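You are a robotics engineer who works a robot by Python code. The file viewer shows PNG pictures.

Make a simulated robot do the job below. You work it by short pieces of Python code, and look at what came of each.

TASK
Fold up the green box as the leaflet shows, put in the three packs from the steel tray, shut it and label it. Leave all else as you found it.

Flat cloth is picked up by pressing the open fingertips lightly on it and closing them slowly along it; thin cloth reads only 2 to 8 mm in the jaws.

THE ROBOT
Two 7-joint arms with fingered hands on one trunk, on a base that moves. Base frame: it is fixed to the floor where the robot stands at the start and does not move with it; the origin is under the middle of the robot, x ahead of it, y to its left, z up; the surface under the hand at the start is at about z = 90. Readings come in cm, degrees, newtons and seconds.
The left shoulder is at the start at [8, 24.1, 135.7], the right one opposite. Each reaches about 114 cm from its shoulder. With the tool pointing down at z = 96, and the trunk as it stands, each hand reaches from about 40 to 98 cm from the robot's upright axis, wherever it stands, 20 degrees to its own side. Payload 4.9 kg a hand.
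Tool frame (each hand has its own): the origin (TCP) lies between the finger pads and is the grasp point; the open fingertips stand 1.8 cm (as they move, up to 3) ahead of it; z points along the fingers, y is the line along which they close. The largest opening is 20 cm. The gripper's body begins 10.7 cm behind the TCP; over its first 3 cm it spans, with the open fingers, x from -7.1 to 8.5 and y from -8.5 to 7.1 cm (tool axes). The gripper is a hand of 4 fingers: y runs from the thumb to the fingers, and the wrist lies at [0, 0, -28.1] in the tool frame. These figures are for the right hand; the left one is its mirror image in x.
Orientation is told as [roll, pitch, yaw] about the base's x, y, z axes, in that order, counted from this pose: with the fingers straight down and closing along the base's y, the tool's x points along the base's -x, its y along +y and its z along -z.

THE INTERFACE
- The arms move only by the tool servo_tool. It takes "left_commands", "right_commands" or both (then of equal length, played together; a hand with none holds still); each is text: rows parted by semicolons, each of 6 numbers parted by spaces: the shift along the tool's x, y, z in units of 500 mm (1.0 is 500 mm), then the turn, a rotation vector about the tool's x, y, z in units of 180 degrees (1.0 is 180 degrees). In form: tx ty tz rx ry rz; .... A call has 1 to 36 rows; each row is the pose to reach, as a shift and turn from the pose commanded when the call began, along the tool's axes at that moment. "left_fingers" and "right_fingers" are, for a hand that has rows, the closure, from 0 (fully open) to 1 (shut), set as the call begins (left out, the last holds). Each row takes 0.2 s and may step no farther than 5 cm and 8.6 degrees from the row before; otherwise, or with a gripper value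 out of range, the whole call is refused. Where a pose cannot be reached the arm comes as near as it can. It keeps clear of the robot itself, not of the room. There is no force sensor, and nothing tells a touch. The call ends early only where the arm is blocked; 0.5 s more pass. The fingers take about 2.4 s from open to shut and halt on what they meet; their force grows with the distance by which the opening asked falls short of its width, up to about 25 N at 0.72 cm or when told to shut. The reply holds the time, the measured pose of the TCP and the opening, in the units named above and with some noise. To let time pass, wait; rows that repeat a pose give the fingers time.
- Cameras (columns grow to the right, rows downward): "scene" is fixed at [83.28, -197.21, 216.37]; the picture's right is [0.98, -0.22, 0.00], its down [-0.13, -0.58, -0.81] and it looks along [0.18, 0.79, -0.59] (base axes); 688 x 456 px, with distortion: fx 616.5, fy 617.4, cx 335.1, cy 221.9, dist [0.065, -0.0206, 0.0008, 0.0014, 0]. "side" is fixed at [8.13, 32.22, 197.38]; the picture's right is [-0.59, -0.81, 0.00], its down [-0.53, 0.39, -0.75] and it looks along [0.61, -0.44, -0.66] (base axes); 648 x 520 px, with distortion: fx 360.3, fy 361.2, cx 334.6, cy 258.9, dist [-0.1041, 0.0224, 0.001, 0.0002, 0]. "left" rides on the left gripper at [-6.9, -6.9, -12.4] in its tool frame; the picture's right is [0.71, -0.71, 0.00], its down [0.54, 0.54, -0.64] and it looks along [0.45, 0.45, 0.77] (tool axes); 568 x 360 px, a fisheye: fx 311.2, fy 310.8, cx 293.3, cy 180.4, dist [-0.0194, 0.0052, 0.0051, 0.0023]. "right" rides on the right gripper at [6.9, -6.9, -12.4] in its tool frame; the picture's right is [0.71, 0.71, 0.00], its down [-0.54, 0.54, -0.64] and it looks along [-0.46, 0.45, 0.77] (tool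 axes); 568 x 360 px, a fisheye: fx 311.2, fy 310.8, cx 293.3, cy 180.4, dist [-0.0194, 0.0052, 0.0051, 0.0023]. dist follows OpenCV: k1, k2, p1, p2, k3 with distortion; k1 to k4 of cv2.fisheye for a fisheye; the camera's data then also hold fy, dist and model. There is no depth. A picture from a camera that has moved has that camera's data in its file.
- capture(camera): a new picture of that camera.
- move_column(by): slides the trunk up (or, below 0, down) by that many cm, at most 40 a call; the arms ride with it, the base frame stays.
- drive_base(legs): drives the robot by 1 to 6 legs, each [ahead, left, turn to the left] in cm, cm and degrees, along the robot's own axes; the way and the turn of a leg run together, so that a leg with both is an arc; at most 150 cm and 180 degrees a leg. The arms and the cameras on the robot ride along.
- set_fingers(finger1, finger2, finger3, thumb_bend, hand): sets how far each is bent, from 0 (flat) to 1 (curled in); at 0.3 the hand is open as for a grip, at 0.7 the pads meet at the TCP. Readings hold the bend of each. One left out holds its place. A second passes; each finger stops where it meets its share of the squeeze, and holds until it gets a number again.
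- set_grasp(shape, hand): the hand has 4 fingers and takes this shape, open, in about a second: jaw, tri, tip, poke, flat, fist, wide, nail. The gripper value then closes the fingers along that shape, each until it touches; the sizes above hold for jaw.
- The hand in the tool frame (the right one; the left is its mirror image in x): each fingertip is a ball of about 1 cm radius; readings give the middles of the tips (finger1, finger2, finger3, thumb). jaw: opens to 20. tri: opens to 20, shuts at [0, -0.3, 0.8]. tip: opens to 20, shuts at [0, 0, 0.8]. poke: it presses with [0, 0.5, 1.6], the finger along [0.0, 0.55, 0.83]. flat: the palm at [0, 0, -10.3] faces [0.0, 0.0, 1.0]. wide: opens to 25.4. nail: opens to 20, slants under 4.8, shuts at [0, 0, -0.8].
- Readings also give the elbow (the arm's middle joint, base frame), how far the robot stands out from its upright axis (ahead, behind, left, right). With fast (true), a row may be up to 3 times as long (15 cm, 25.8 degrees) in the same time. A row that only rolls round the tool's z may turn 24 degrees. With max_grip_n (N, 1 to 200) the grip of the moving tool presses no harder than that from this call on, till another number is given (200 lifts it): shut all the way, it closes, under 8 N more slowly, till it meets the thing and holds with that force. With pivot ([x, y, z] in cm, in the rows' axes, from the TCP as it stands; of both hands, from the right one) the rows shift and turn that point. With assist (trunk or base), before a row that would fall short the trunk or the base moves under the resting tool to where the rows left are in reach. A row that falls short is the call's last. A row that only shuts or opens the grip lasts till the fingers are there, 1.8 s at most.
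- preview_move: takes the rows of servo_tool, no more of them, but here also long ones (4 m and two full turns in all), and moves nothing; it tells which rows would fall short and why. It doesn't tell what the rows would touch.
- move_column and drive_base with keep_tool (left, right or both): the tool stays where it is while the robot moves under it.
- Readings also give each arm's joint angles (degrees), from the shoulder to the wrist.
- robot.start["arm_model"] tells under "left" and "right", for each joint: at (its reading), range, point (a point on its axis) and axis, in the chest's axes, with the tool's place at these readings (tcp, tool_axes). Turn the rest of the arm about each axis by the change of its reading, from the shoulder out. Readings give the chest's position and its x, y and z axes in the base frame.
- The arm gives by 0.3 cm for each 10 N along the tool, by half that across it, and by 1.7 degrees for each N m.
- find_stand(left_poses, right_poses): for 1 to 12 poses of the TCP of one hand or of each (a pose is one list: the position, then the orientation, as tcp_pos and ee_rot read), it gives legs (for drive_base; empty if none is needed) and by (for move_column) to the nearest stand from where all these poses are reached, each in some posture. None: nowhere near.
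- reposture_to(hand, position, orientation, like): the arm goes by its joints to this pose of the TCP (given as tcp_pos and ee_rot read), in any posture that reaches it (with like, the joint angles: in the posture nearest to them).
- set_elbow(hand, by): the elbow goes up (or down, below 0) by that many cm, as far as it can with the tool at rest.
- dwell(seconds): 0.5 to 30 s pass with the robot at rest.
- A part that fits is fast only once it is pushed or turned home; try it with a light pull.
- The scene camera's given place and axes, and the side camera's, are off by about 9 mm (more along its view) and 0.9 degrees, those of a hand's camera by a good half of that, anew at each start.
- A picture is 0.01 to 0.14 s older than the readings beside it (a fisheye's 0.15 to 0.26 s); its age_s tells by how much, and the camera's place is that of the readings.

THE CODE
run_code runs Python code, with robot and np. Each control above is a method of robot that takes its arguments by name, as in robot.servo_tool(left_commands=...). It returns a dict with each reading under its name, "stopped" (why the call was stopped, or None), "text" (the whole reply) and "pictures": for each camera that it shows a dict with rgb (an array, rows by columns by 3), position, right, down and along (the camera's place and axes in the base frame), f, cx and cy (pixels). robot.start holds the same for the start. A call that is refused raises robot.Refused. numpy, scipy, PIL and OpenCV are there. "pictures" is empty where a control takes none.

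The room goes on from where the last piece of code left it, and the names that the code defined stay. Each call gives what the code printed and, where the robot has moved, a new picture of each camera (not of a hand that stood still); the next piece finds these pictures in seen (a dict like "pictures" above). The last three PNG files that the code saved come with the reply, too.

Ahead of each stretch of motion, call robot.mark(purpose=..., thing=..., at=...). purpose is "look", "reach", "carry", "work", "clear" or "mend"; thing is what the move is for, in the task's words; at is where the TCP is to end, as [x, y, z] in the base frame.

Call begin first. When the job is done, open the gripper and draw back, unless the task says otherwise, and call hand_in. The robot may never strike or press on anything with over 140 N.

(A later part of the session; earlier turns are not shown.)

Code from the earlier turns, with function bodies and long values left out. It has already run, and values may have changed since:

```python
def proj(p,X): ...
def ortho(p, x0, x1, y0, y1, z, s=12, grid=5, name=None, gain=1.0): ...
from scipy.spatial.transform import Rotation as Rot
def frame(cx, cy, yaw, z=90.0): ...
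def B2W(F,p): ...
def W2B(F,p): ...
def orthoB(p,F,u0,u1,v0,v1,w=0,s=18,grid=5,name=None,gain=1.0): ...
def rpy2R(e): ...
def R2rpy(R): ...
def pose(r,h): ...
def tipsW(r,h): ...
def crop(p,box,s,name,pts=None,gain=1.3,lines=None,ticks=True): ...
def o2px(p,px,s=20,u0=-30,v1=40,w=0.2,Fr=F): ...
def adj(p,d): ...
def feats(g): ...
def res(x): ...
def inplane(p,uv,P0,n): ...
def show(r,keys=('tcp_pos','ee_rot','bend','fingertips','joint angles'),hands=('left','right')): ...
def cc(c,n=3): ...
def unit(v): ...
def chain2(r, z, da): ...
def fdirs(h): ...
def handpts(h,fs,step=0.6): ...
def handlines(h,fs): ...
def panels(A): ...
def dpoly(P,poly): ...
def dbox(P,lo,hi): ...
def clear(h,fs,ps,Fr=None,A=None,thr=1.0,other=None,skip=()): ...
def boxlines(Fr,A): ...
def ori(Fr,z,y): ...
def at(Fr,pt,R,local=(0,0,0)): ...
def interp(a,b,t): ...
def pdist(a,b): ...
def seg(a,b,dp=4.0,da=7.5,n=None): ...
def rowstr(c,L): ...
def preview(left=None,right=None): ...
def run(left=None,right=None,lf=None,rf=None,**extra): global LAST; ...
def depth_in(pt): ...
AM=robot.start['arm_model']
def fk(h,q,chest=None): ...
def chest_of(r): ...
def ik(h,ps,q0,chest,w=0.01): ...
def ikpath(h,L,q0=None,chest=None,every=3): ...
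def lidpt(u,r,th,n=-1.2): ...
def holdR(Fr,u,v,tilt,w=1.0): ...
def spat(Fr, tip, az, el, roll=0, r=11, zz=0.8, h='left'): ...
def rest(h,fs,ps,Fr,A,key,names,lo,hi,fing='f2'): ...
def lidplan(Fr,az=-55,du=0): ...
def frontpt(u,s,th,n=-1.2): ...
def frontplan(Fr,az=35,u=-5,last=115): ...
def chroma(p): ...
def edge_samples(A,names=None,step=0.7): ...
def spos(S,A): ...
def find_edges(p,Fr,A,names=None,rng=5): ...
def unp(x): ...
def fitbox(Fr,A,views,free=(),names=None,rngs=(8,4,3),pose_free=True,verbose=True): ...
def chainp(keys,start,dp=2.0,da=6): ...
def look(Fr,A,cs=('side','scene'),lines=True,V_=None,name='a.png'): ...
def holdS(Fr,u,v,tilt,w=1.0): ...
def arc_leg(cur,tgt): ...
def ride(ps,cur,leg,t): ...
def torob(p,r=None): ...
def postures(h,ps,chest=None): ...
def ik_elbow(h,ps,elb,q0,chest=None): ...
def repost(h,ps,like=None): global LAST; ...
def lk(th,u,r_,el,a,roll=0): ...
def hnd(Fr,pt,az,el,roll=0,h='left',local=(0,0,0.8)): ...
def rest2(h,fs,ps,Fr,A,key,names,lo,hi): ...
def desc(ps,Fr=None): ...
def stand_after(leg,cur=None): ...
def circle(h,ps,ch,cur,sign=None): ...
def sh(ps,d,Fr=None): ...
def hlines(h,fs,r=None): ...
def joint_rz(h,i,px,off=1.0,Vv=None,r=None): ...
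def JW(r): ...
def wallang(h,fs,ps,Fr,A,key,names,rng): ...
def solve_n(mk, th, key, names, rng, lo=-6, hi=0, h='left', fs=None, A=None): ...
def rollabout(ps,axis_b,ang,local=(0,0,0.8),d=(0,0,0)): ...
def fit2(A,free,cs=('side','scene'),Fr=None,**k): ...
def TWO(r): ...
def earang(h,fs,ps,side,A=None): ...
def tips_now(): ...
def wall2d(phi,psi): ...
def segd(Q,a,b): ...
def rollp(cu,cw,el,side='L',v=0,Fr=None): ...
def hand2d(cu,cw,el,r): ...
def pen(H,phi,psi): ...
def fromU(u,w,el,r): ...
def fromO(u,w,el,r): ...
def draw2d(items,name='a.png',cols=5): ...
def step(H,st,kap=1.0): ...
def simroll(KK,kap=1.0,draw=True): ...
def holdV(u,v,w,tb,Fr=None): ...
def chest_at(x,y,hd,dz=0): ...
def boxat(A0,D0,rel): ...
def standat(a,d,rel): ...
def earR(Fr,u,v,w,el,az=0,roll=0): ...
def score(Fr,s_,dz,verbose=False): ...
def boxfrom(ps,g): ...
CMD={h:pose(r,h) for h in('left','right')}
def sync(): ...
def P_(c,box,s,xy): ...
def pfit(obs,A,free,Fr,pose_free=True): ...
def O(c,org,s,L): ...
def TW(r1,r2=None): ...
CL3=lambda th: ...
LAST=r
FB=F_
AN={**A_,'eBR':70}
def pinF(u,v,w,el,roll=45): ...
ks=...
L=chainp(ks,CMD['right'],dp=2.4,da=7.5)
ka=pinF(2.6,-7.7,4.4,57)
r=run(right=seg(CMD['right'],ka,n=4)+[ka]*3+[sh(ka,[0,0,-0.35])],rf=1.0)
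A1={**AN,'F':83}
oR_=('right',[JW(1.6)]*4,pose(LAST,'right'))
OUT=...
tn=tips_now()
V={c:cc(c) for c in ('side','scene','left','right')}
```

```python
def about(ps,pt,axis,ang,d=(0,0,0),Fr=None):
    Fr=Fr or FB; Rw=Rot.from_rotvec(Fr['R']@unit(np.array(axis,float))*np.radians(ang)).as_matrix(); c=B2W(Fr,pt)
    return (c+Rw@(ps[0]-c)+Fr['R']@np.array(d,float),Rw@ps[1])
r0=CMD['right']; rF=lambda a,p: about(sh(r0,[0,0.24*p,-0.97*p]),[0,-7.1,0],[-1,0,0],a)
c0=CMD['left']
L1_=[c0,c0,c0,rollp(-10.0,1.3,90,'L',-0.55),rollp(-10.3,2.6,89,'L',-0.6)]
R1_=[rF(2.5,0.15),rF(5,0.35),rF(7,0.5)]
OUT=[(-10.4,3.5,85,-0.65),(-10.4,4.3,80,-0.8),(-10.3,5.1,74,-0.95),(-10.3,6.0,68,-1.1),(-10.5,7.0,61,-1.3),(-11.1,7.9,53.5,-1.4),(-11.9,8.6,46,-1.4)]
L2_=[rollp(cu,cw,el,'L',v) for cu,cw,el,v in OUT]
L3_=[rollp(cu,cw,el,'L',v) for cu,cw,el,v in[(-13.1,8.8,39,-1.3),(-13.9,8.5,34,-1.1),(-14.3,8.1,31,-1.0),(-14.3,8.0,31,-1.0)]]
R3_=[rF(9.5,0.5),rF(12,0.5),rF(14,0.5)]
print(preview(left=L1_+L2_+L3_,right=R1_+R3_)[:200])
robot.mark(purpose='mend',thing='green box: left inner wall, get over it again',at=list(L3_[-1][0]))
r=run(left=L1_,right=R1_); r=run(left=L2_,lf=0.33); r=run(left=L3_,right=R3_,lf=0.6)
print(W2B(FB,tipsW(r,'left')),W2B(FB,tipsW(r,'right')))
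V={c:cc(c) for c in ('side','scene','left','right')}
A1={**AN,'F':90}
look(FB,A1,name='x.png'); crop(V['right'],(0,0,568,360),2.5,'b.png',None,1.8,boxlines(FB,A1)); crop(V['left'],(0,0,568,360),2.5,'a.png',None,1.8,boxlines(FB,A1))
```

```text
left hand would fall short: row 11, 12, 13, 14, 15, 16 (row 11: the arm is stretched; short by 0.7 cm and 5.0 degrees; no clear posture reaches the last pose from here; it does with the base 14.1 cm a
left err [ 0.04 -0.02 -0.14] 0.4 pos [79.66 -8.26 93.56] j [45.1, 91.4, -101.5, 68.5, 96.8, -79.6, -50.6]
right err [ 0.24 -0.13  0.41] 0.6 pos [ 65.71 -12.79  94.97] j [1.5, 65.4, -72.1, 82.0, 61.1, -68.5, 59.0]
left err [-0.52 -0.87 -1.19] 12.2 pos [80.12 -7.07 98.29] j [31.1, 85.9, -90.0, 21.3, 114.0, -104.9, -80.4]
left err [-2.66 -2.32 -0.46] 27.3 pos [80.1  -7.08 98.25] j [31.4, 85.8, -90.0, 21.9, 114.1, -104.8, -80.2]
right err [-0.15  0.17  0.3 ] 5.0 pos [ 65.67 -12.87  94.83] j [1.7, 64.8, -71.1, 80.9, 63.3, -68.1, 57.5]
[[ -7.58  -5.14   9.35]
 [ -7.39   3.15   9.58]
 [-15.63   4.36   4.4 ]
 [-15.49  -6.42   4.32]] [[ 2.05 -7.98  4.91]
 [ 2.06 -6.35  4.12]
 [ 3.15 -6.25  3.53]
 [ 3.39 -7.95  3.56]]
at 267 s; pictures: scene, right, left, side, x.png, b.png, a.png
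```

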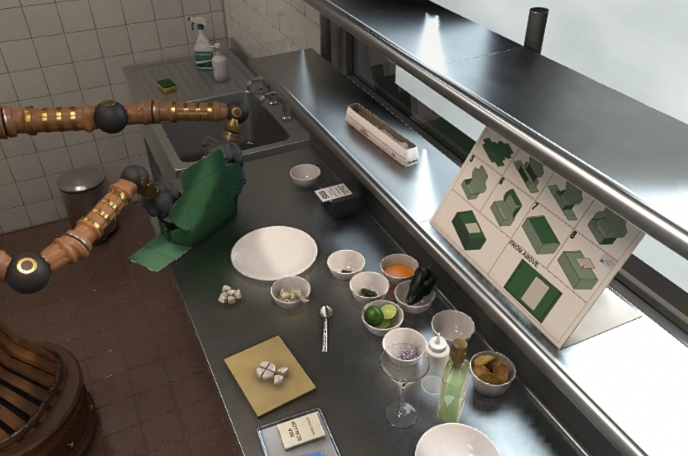

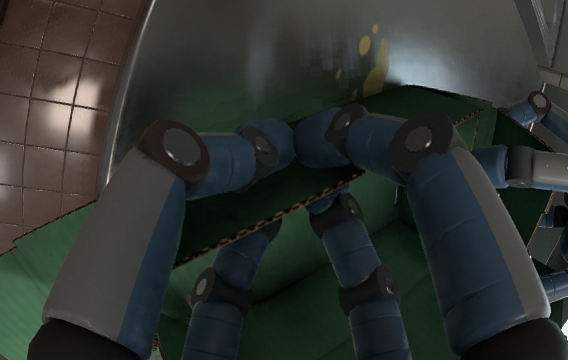

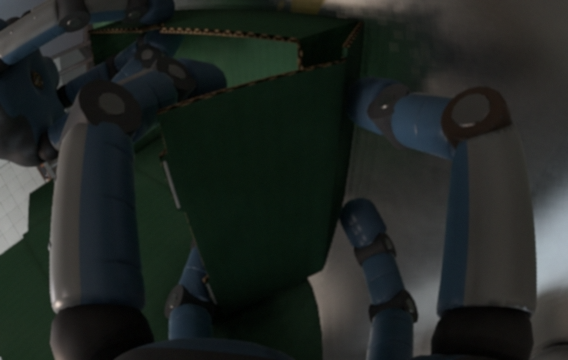

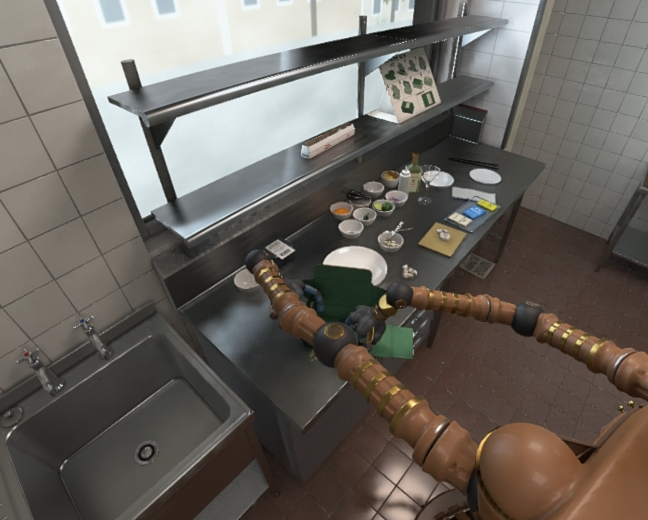

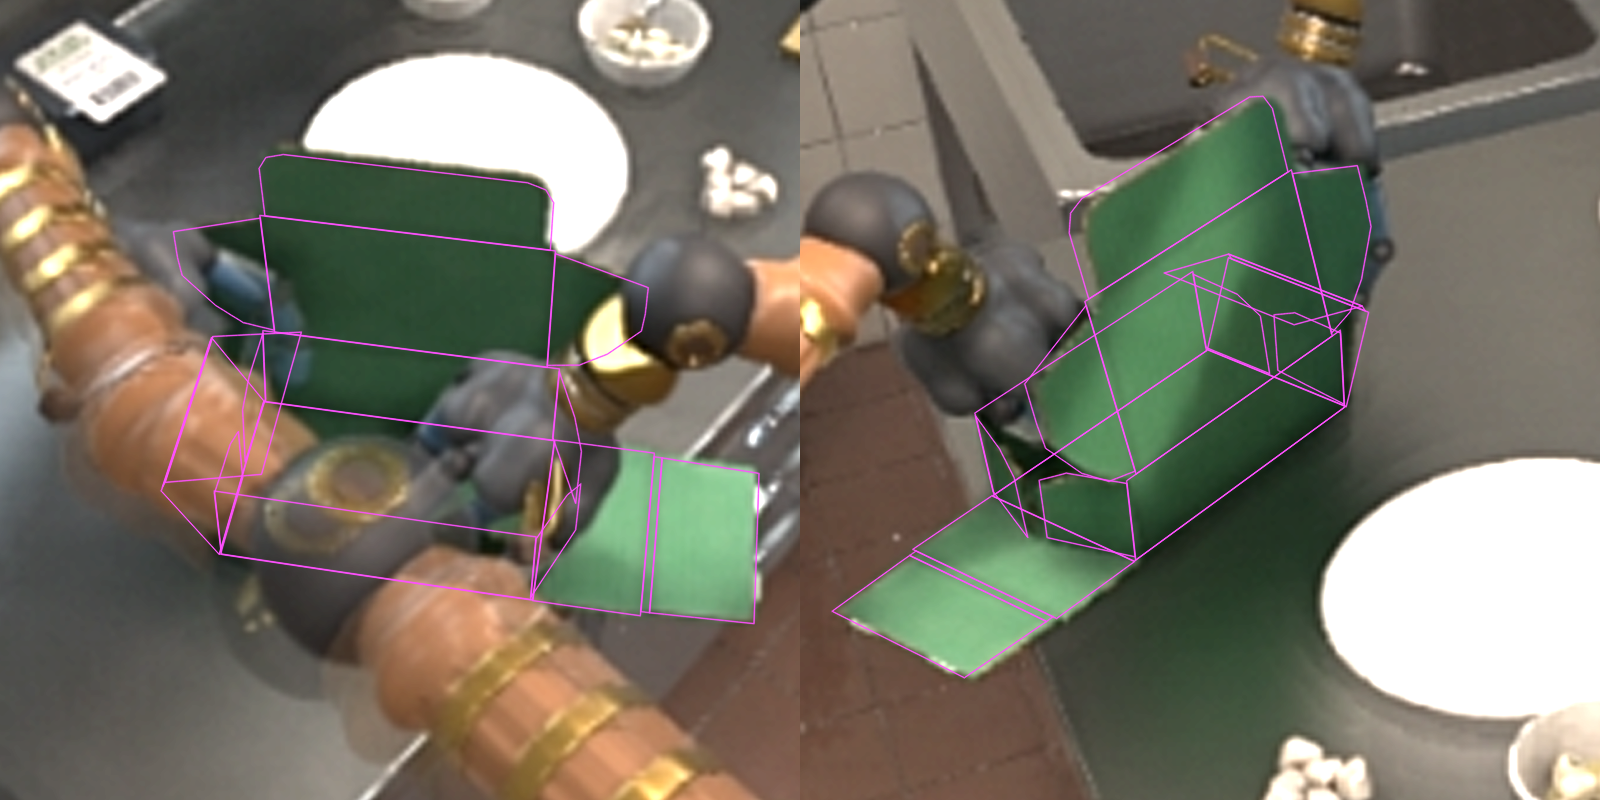

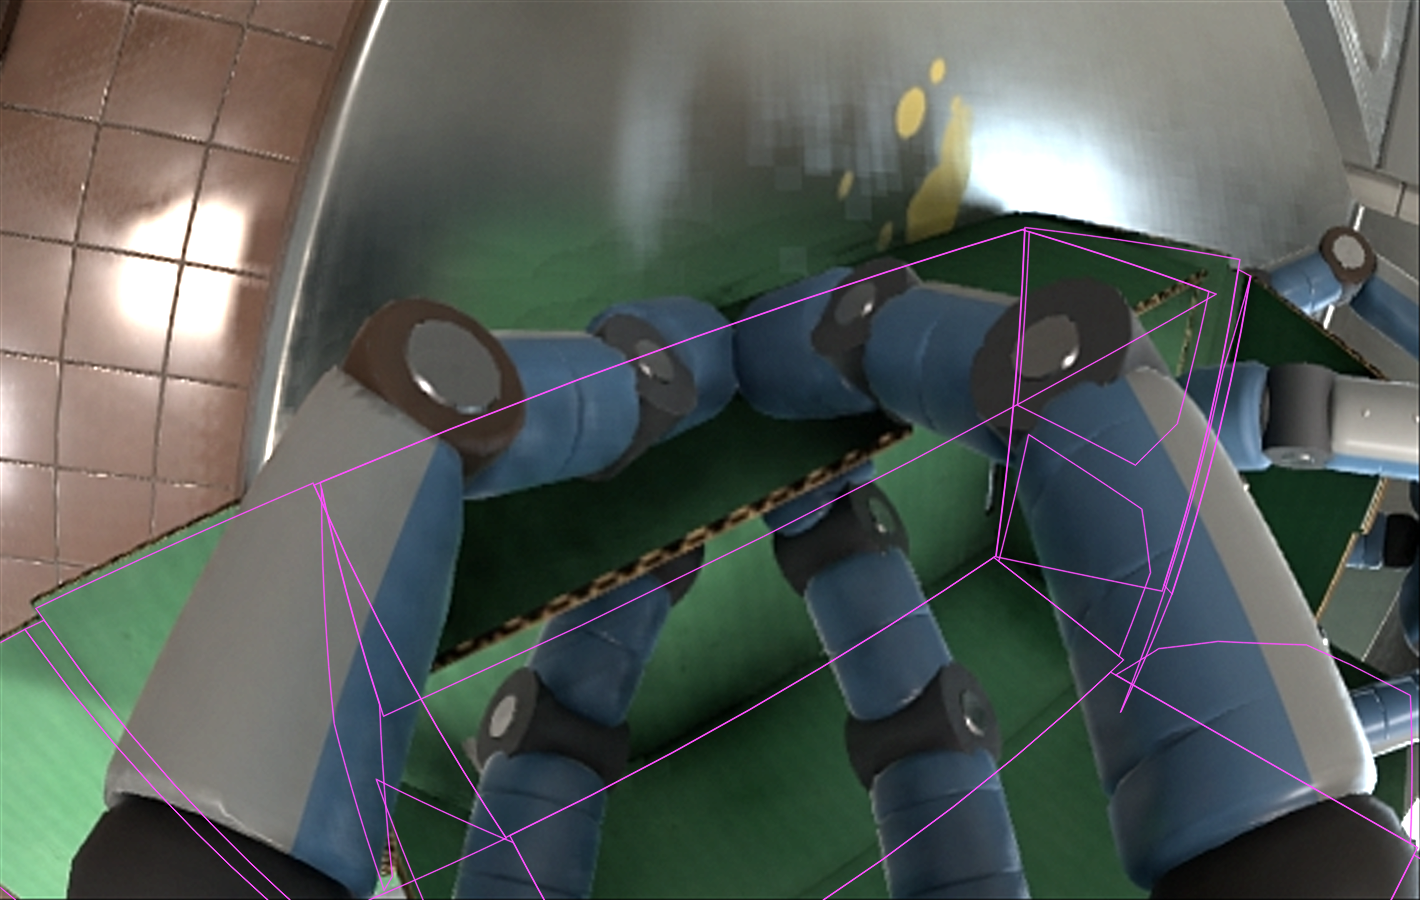

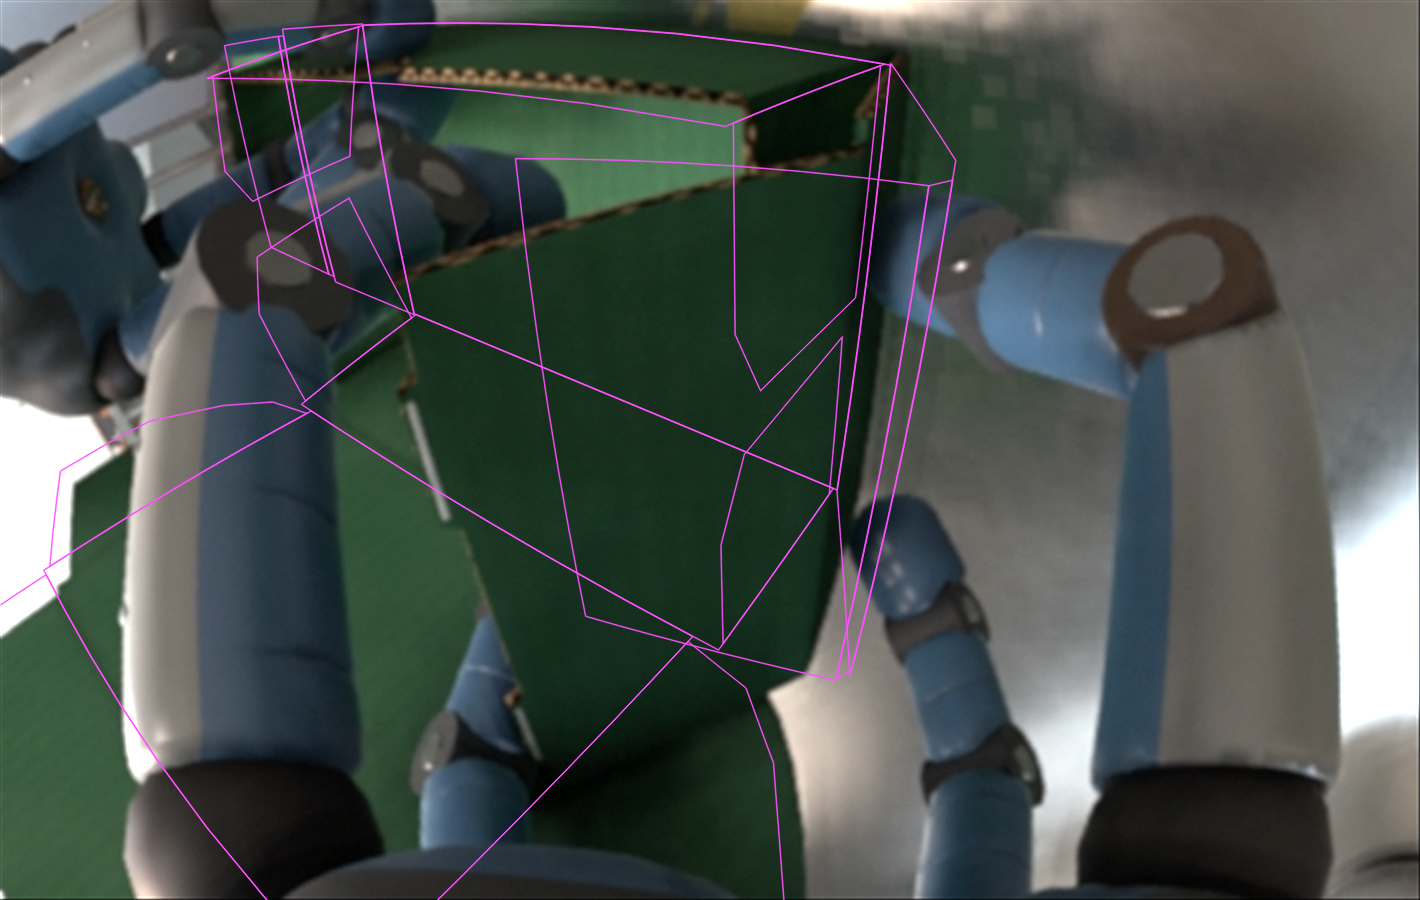

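```python
def resync():
    # commanded pose from the preview's fingertips (rigid fit), measured orientation
    tn=tips_now(); out={}
    for h in('left','right'):
        m=pose(LAST,h); d=(tn[h]-(m[0]+np.array(LAST[h+'_fingertips'])@m[1].T)); print(h,np.round(d,2).tolist()); out[h]=d
    return out
d_=resync()
print(desc(pose(LAST,'left')),desc(pose(LAST,'right')),desc(rF(9.5,0.5)), pdist(pose(LAST,'right'),rF(9.5,0.5)))
print({h:np.round(W2B(FB,t),2).tolist() for h,t in tips_now().items()})
V={c:cc(c) for c in ('side','scene','left','right')}
crop(V['left'],(0,0,568,360),2.5,'a.png',None,2.4); look(FB,AN,name='x.png',lines=False); crop(V['right'],(330,60,568,330),4,'b.png',None,2.2)
def ok(left=None,right=None):
    t=preview(left=left,right=right); 
    if not t.startswith('every'): print('PREVIEW:',t[:600]); return False
    return True
print(AM['left'] if 'left' in AM else AM)
```

```text
left [[0.08, -0.2, 0.05], [-0.46, 0.88, -0.38], [-2.5, 0.13, 0.9], [-0.22, -2.45, 1.28]]
right [[-0.16, 0.01, -0.31], [-0.06, 0.11, -0.22], [-0.14, 0.03, -0.33], [-0.1, -0.05, -0.26]]
tip [-11.   -1.1   7.3] az 1 el 58 y [0.6  0.71 0.38] tip [ 2.6 -6.9  3.9] az -167 el 55 y [-0.59  0.76  0.28] tip [ 2.6 -7.   3.6] az -166 el 56 y [-0.59  0.76  0.26] (np.float64(0.2931212167365203), np.float64(0.7557282616162345))
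{'left': [[-7.5, -4.94, 9.4], [-7.66, 2.2, 9.2], [-13.9, 2.56, 5.3], [-13.66, -4.79, 5.6]], 'right': [[2.15, -8.1, 4.6], [2.03, -6.47, 3.9], [3.23, -6.36, 3.2], [3.49, -7.98, 3.3]]}
{'at': [47.61, 72.82, -68.47, 110.01, 79.73, -115.39, 146.75], 'range': [[-107.0, 107.0], [-66.0, 124.0], [-147.0, 147.0], [2.0, 147.0], [-164.0, 164.0], [-115.0, 115.0], [-172.0, 172.0]], 'point': [[7.28, 24.08, 11.08], [7.33, 24.08, 0.05], [15.99, 33.55, -3.87], [39.34, 53.37, -11.54], [49.42, 45.36, -6.46], [63.22, 24.15, 5.69], [63.29, 24.16, -1.31]], 'axis': [[-0.0049, -0.0001, 1.0], [0.7385, -0.6742, 0.0036], [-0.6456, -0.7056, 0.2921], [0.0902, -0.4503, -0.8883], [-0.4916, 0.7556, -0.4329], [-0.8362, -0.5484, -0.0076], [-0.0089, -0.0003, 1.0]], 'slides': [False, False, False, False, False, False, False], 'tcp': [63.47, 24.16, -22.38], 'tool_axes': [[-1.0, -0.0001, -0.0089], [-0.0001, 1.0, 0.0003], [0.0089, 0.0003, -1.0]]}
at 267 s; pictures: scene, side, a.png, x.png, b.png
```

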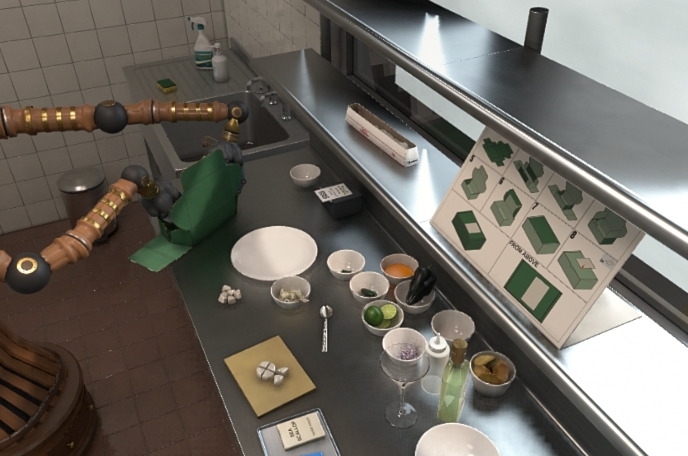

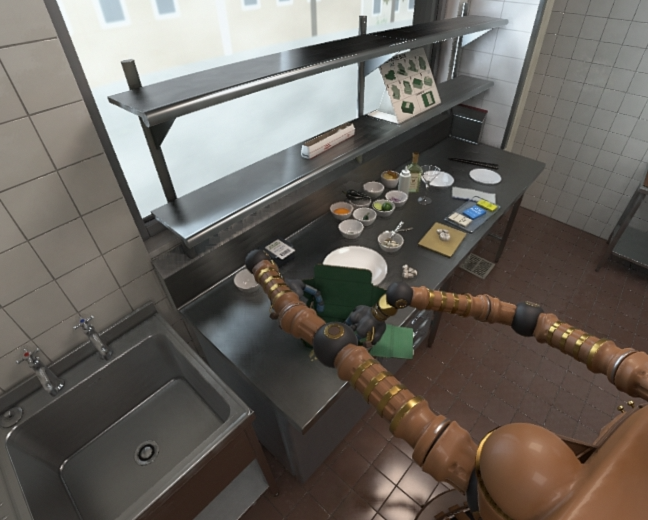

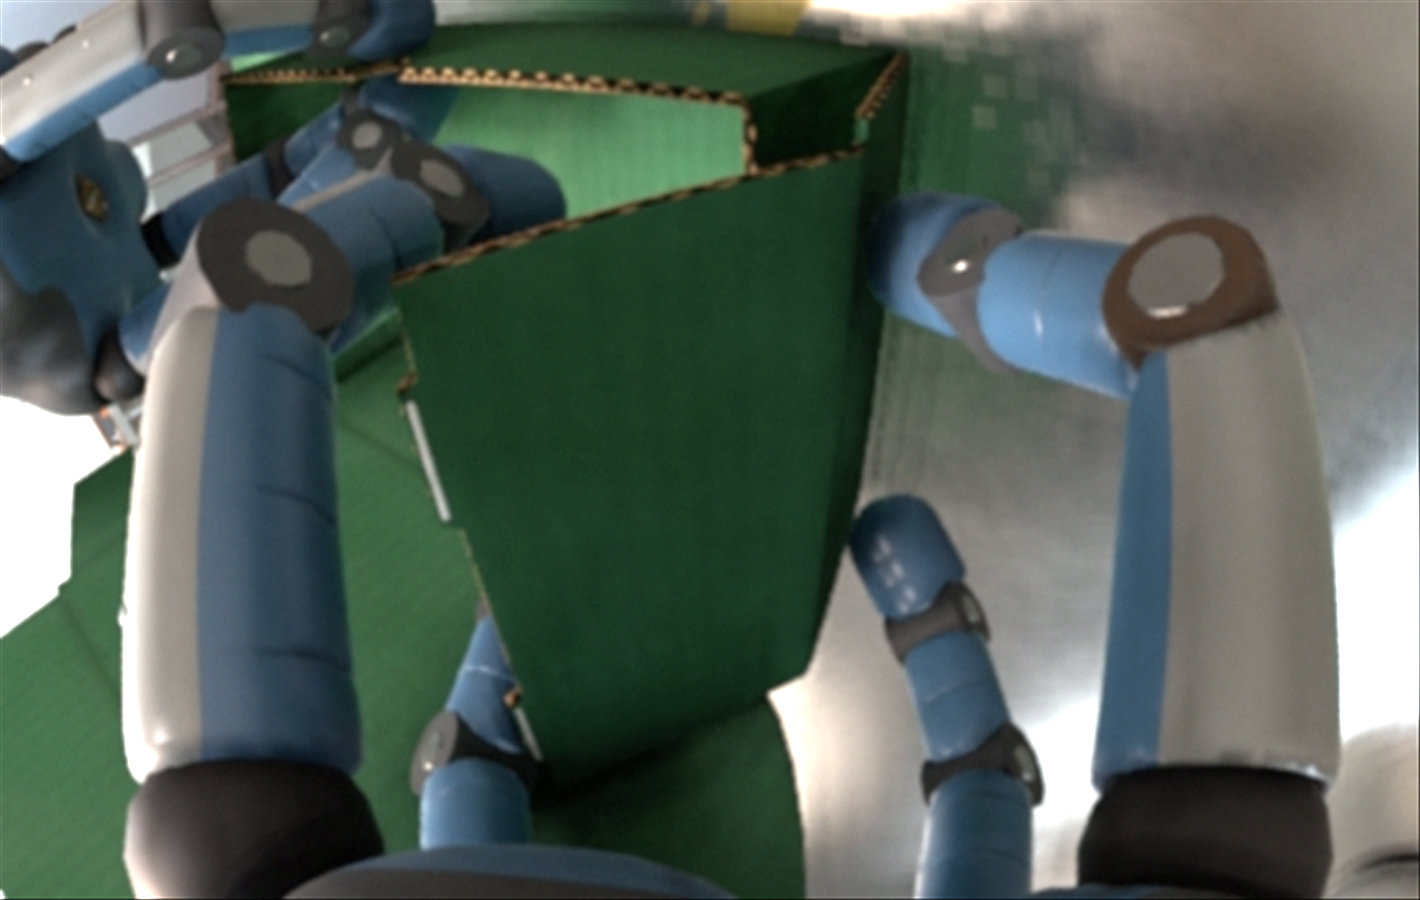

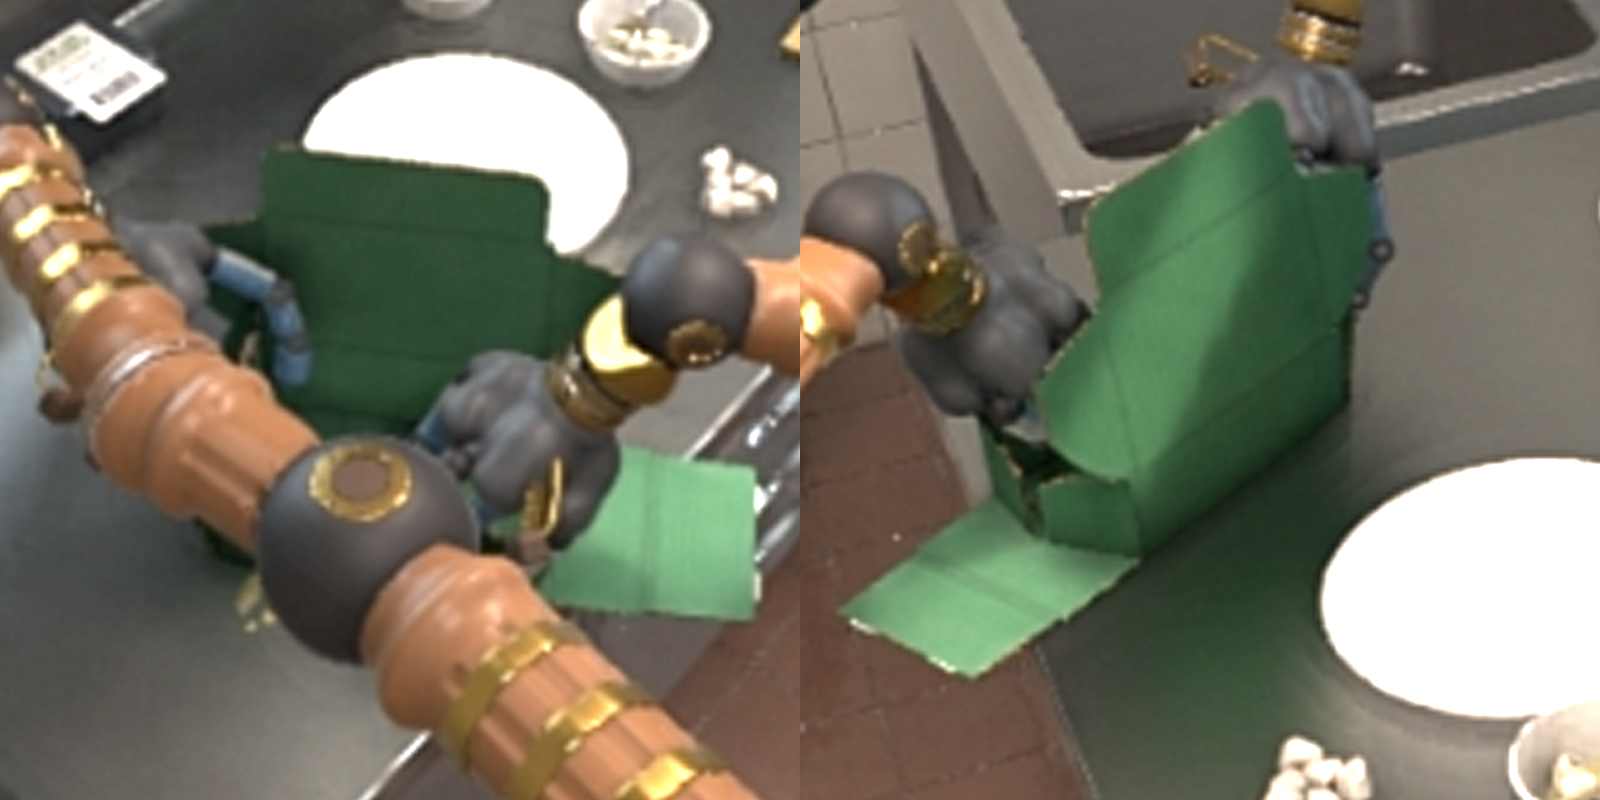

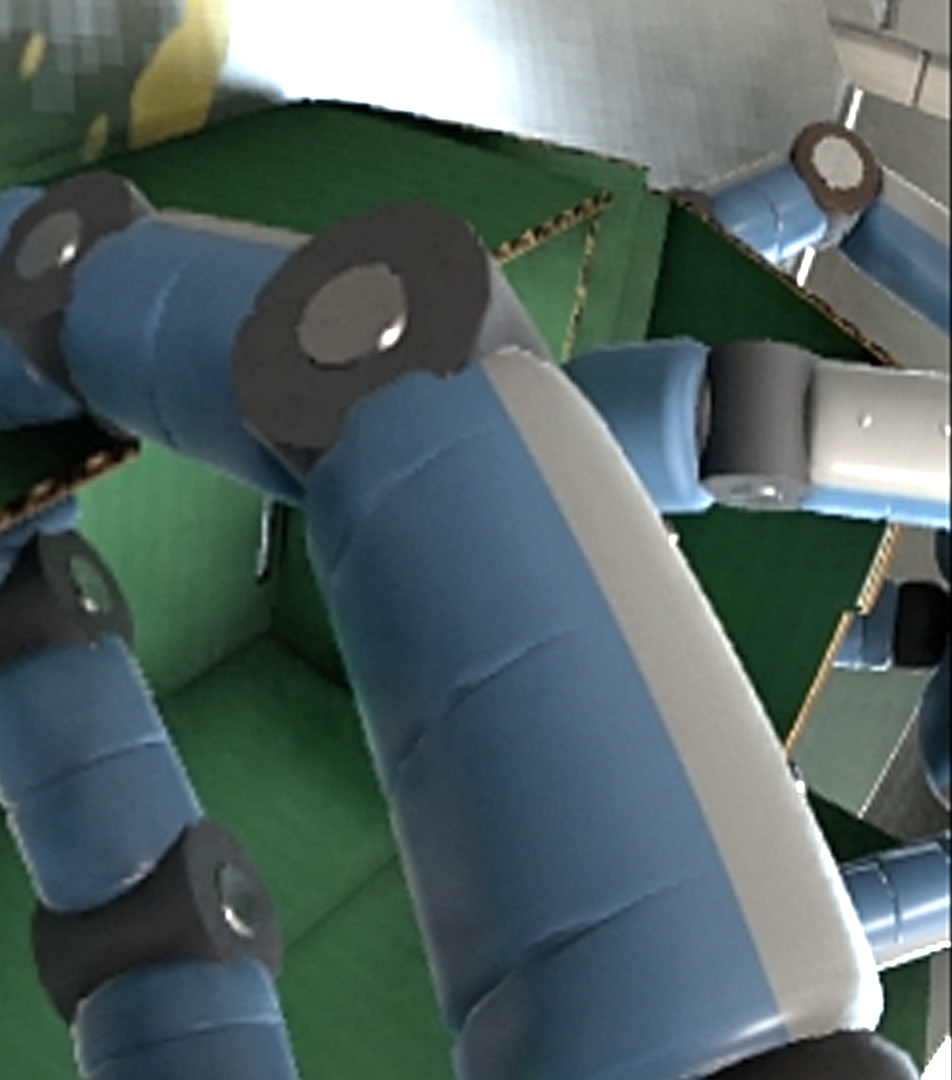

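```python
CMD['left']=pose(LAST,'left'); CMD['right']=rF(9.5,0.5)
obs=O('left',(0,0),2.5,[((745,100),('F',3)),((226,78),('F',2)),((393,280),('iL',3)),((864,148),('iL',0)),((862,117),('oL',3)),((903,55),('oL',0)),((808,668),('oL',2))])
obs+=O('right',(330,60),4,[((608,195),('F',3)),((648,168),('oL',3)),((305,100),('oL',0)),((272,635),('B',0))])
obs+=O('right',(0,0),2.5,[((35,600),('oR',3))])
uv=proj(V['side'],B2W(FB,[0,4,6])).ravel(); obs+=O('side',uv-80,800.5/160,[((549,245),('tk',1)),((752,620),('iR',3)),((755,467),('iR',2)),((265,212),('tk',0))])
uv=proj(V['scene'],B2W(FB,[0,4,6])).ravel(); obs+=O('scene',uv-85,800.5/170,[((972-800,678),('iR',2)),((840-800,612),('iR',3)),((1130-800,481),('B',2)),((1138-800,557),('B',1)),((1100-800,306),('tk',1)),((1296-800,176),('tk',0))])
F_,A_=pfit(obs,{**AN,'F':86,'oL':75,'iL':65},['F','B','lid','oL','iL'],FB)
crop(V['left'],(0,0,568,360),2.5,'a.png',None,2.4,boxlines(F_,A_))
for el in(58,60,62,65):
    for cu,cw in((-13.5,11),(-13.2,7.6),(-11,7.7),(-9.2,7.6)):
        print(el,cu,cw,preview(left=seg(CMD['left'],rollp(cu,cw,el,'L',-1.2,F_),2,4))[:110].replace('\n',' '))
```

```text
[ 72.46 -15.49 -45.79] {'F': np.float64(89.5), 'B': np.float64(80.7), 'lid': np.float64(14.9), 'oL': np.float64(70.9), 'iL': np.float64(46.0)}
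[[-0.34, -0.01], [-0.8, -0.07], [-0.25, 0.09], [-0.12, 0.05], [0.21, 0.08], [-0.29, -0.21], [0.1, -0.07], [0.39, 0.19], [0.42, 0.08], [0.31, 0.09], [0.14, -0.01], [0.08, 0.31], [-0.12, -0.27], [0.11, -0.02], [0.01, 0.19], [-0.19, -0.09], [-0.17, -0.1], [-0.41, 0.0], [0.28, -0.0], [-0.02, 0.04], [-0.01, -0.38], [-0.1, -0.3]]
58 -13.5 11 left hand would fall short: row 1, 2, 3 (row 1: the arm is stretched; short by 0.8 cm and 0.0 degrees; no clea
58 -13.2 7.6 left hand would fall short: row 1, 2 (row 1: the arm is stretched; short by 0.9 cm and 0.0 degrees; no clear p
58 -11 7.7 every row is in reach left fingertips at the last pose, as now bent (base frame): [[74.3, -6.6, 100.1], [79.4,
58 -9.2 7.6 every row is in reach left fingertips at the last pose, as now bent (base frame): [[73.0, -7.9, 100.0], [78.1,
60 -13.5 11 left hand would fall short: row 3 (row 3: joint 6 at its end (1 is at the shoulder); short by 1.6 cm and 0.0 d
60 -13.2 7.6 left hand would fall short: row 1, 2 (row 1: the arm is stretched; short by 0.6 cm and 0.0 degrees; no clear p
60 -11 7.7 every row is in reach left fingertips at the last pose, as now bent (base frame): [[74.3, -6.7, 100.0], [79.4,
60 -9.2 7.6 every row is in reach left fingertips at the last pose, as now bent (base frame): [[73.0, -7.9, 99.9], [78.1, 
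62 -13.5 11 every row is in reach left fingertips at the last pose, as now bent (base frame): [[76.1, -5.0, 103.2], [81.1,
62 -13.2 7.6 every row is in reach left fingertips at the last pose, as now bent (base frame): [[75.8, -5.2, 99.8], [80.9, 
62 -11 7.7 every row is in reach left fingertips at the last pose, as now bent (base frame): [[74.2, -6.7, 99.9], [79.3, 
62 -9.2 7.6 every row is in reach left fingertips at the last pose, as now bent (base frame): [[72.9, -8.0, 99.8], [78.0, 
65 -13.5 11 every row is in reach left fingertips at the last pose, as now bent (base frame): [[76.0, -5.1, 103.0], [81.1,
65 -13.2 7.6 every row is in reach left fingertips at the last pose, as now bent (base frame): [[75.8, -5.3, 99.6], [80.9, 
65 -11 7.7 every row is in reach left fingertips at the last pose, as now bent (base frame): [[74.2, -6.8, 99.7], [79.3, 
65 -9.2 7.6 every row is in reach left fingertips at the last pose, as now bent (base frame): [[72.9, -8.0, 99.6], [78.0,
at 267 s; pictures: scene, side, a.png
```

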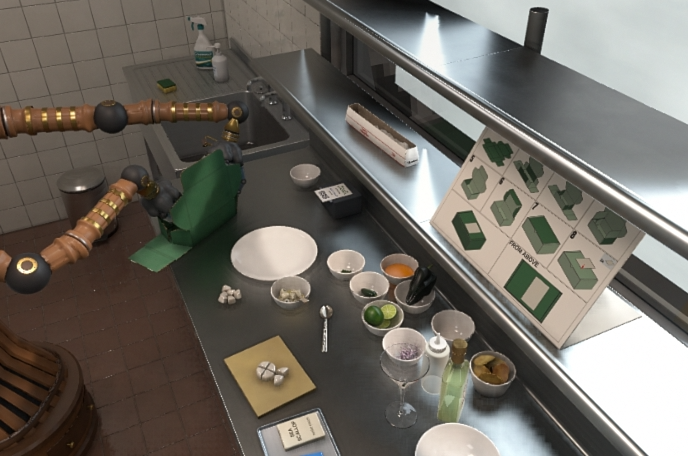

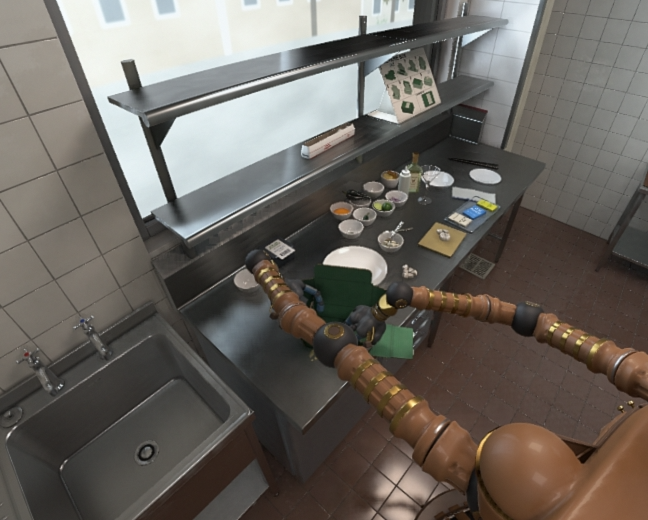

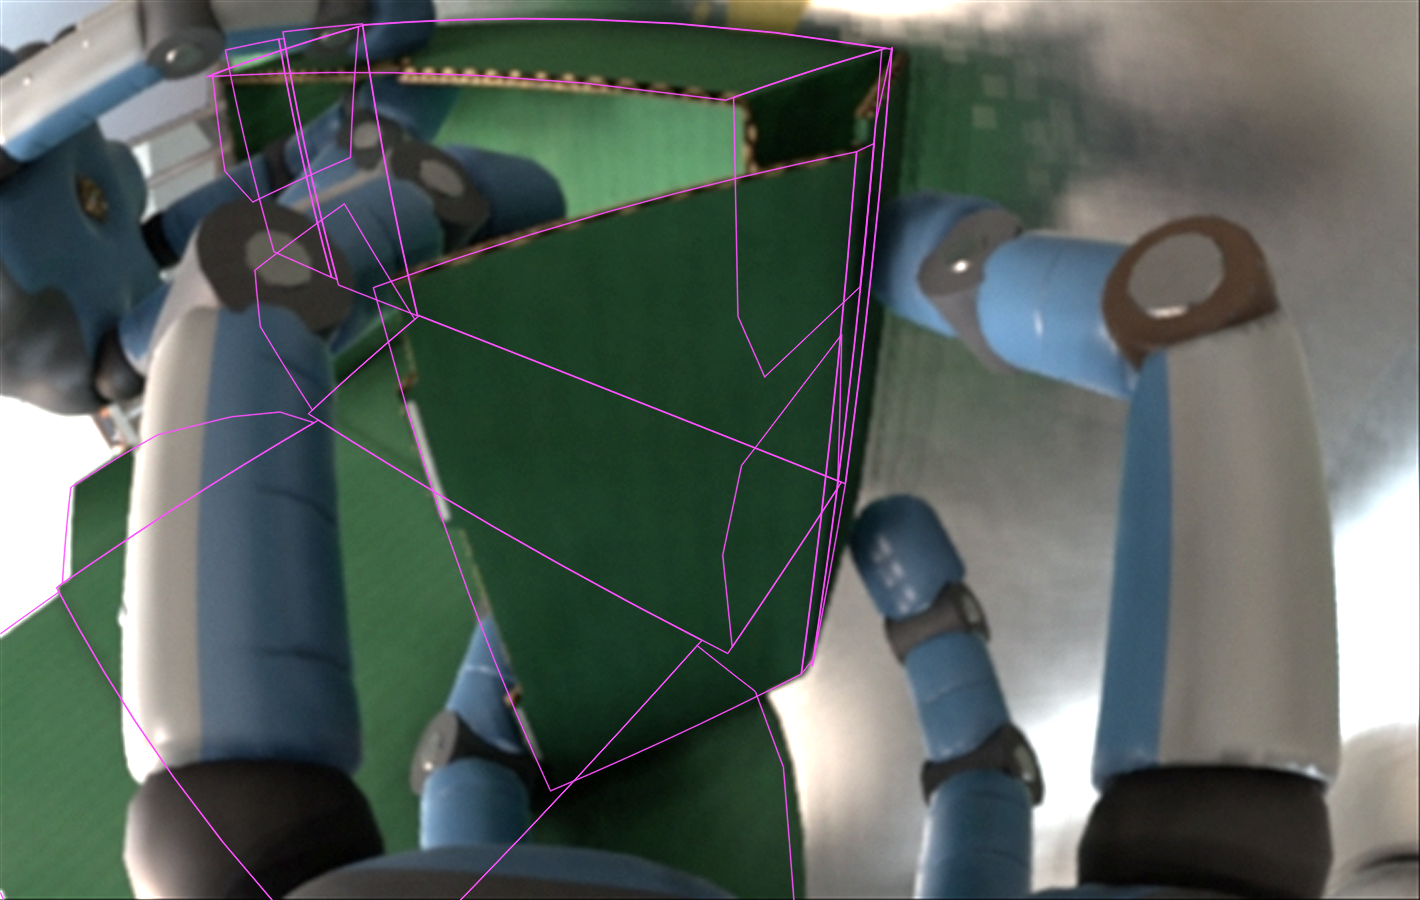

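```python
FB=F_; AN={**AN,**A_}
FL=dict(FB); FL['o']=B2W(FB,[-0.3,0,0])
print(desc(CMD['left']))
KA=[(-11.0,7.5,60,-1.3),(-11.0,8.2,62,-1.7),(-11.0,9.4,64,-2.0),(-11.1,10.8,65,-2.2),(-11.3,12.0,65,-2.2),(-11.6,12.8,65,-2.2)]
L=[rollp(cu,cw,el,'L',v) for cu,cw,el,v in KA]
for k in L: print(clear('left',[JW(7)]*4,k,FB,{**AN,'iL':80,'oL':65},thr=0.6,other=('right',[JW(1.4)]*4,CMD['right'])))
if ok(left=L):
    robot.mark(purpose='mend',thing='green box: left inner wall, get over it again',at=list(L[-1][0]))
    r=run(left=L,lf=0.4); print(W2B(FB,tipsW(r,'left')))
    V={c:cc(c) for c in ('side','scene','left','right')}
    crop(V['left'],(0,0,568,360),2.5,'a.png',None,2.4); look(FB,AN,name='x.png',lines=False); crop(V['right'],(330,60,568,330),4,'b.png',None,2.2)
```

```text
tip [-10.9  -0.7   7.3] az -0 el 58 y [0.61 0.7  0.38]
{'oL': (0.53, 'f3d'), 'iL': (-0.08, 'f1d')}
{'oL': (0.24, 'f2d'), 'sL': (0.28, 'f2d'), 'iL': (0.23, 'f1d')}
{'oL': (0.15, 'f3d'), 'sL': (0.13, 'f2d'), 'iL': (0.21, 'f2d')}
{}
{}
{}
left err [-0.25 -0.21  0.13] 0.5 pos [ 79.23  -5.8  103.96] j [41.4, 91.0, -90.4, 43.6, 113.9, -100.9, -68.0]
[[ -6.94  -7.12  15.03]
 [ -6.84   2.62  15.07]
 [-15.72   2.7   10.88]
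 [-15.81  -7.16  10.82]]
at 269 s; pictures: scene, left, side, a.png, x.png, b.png
```

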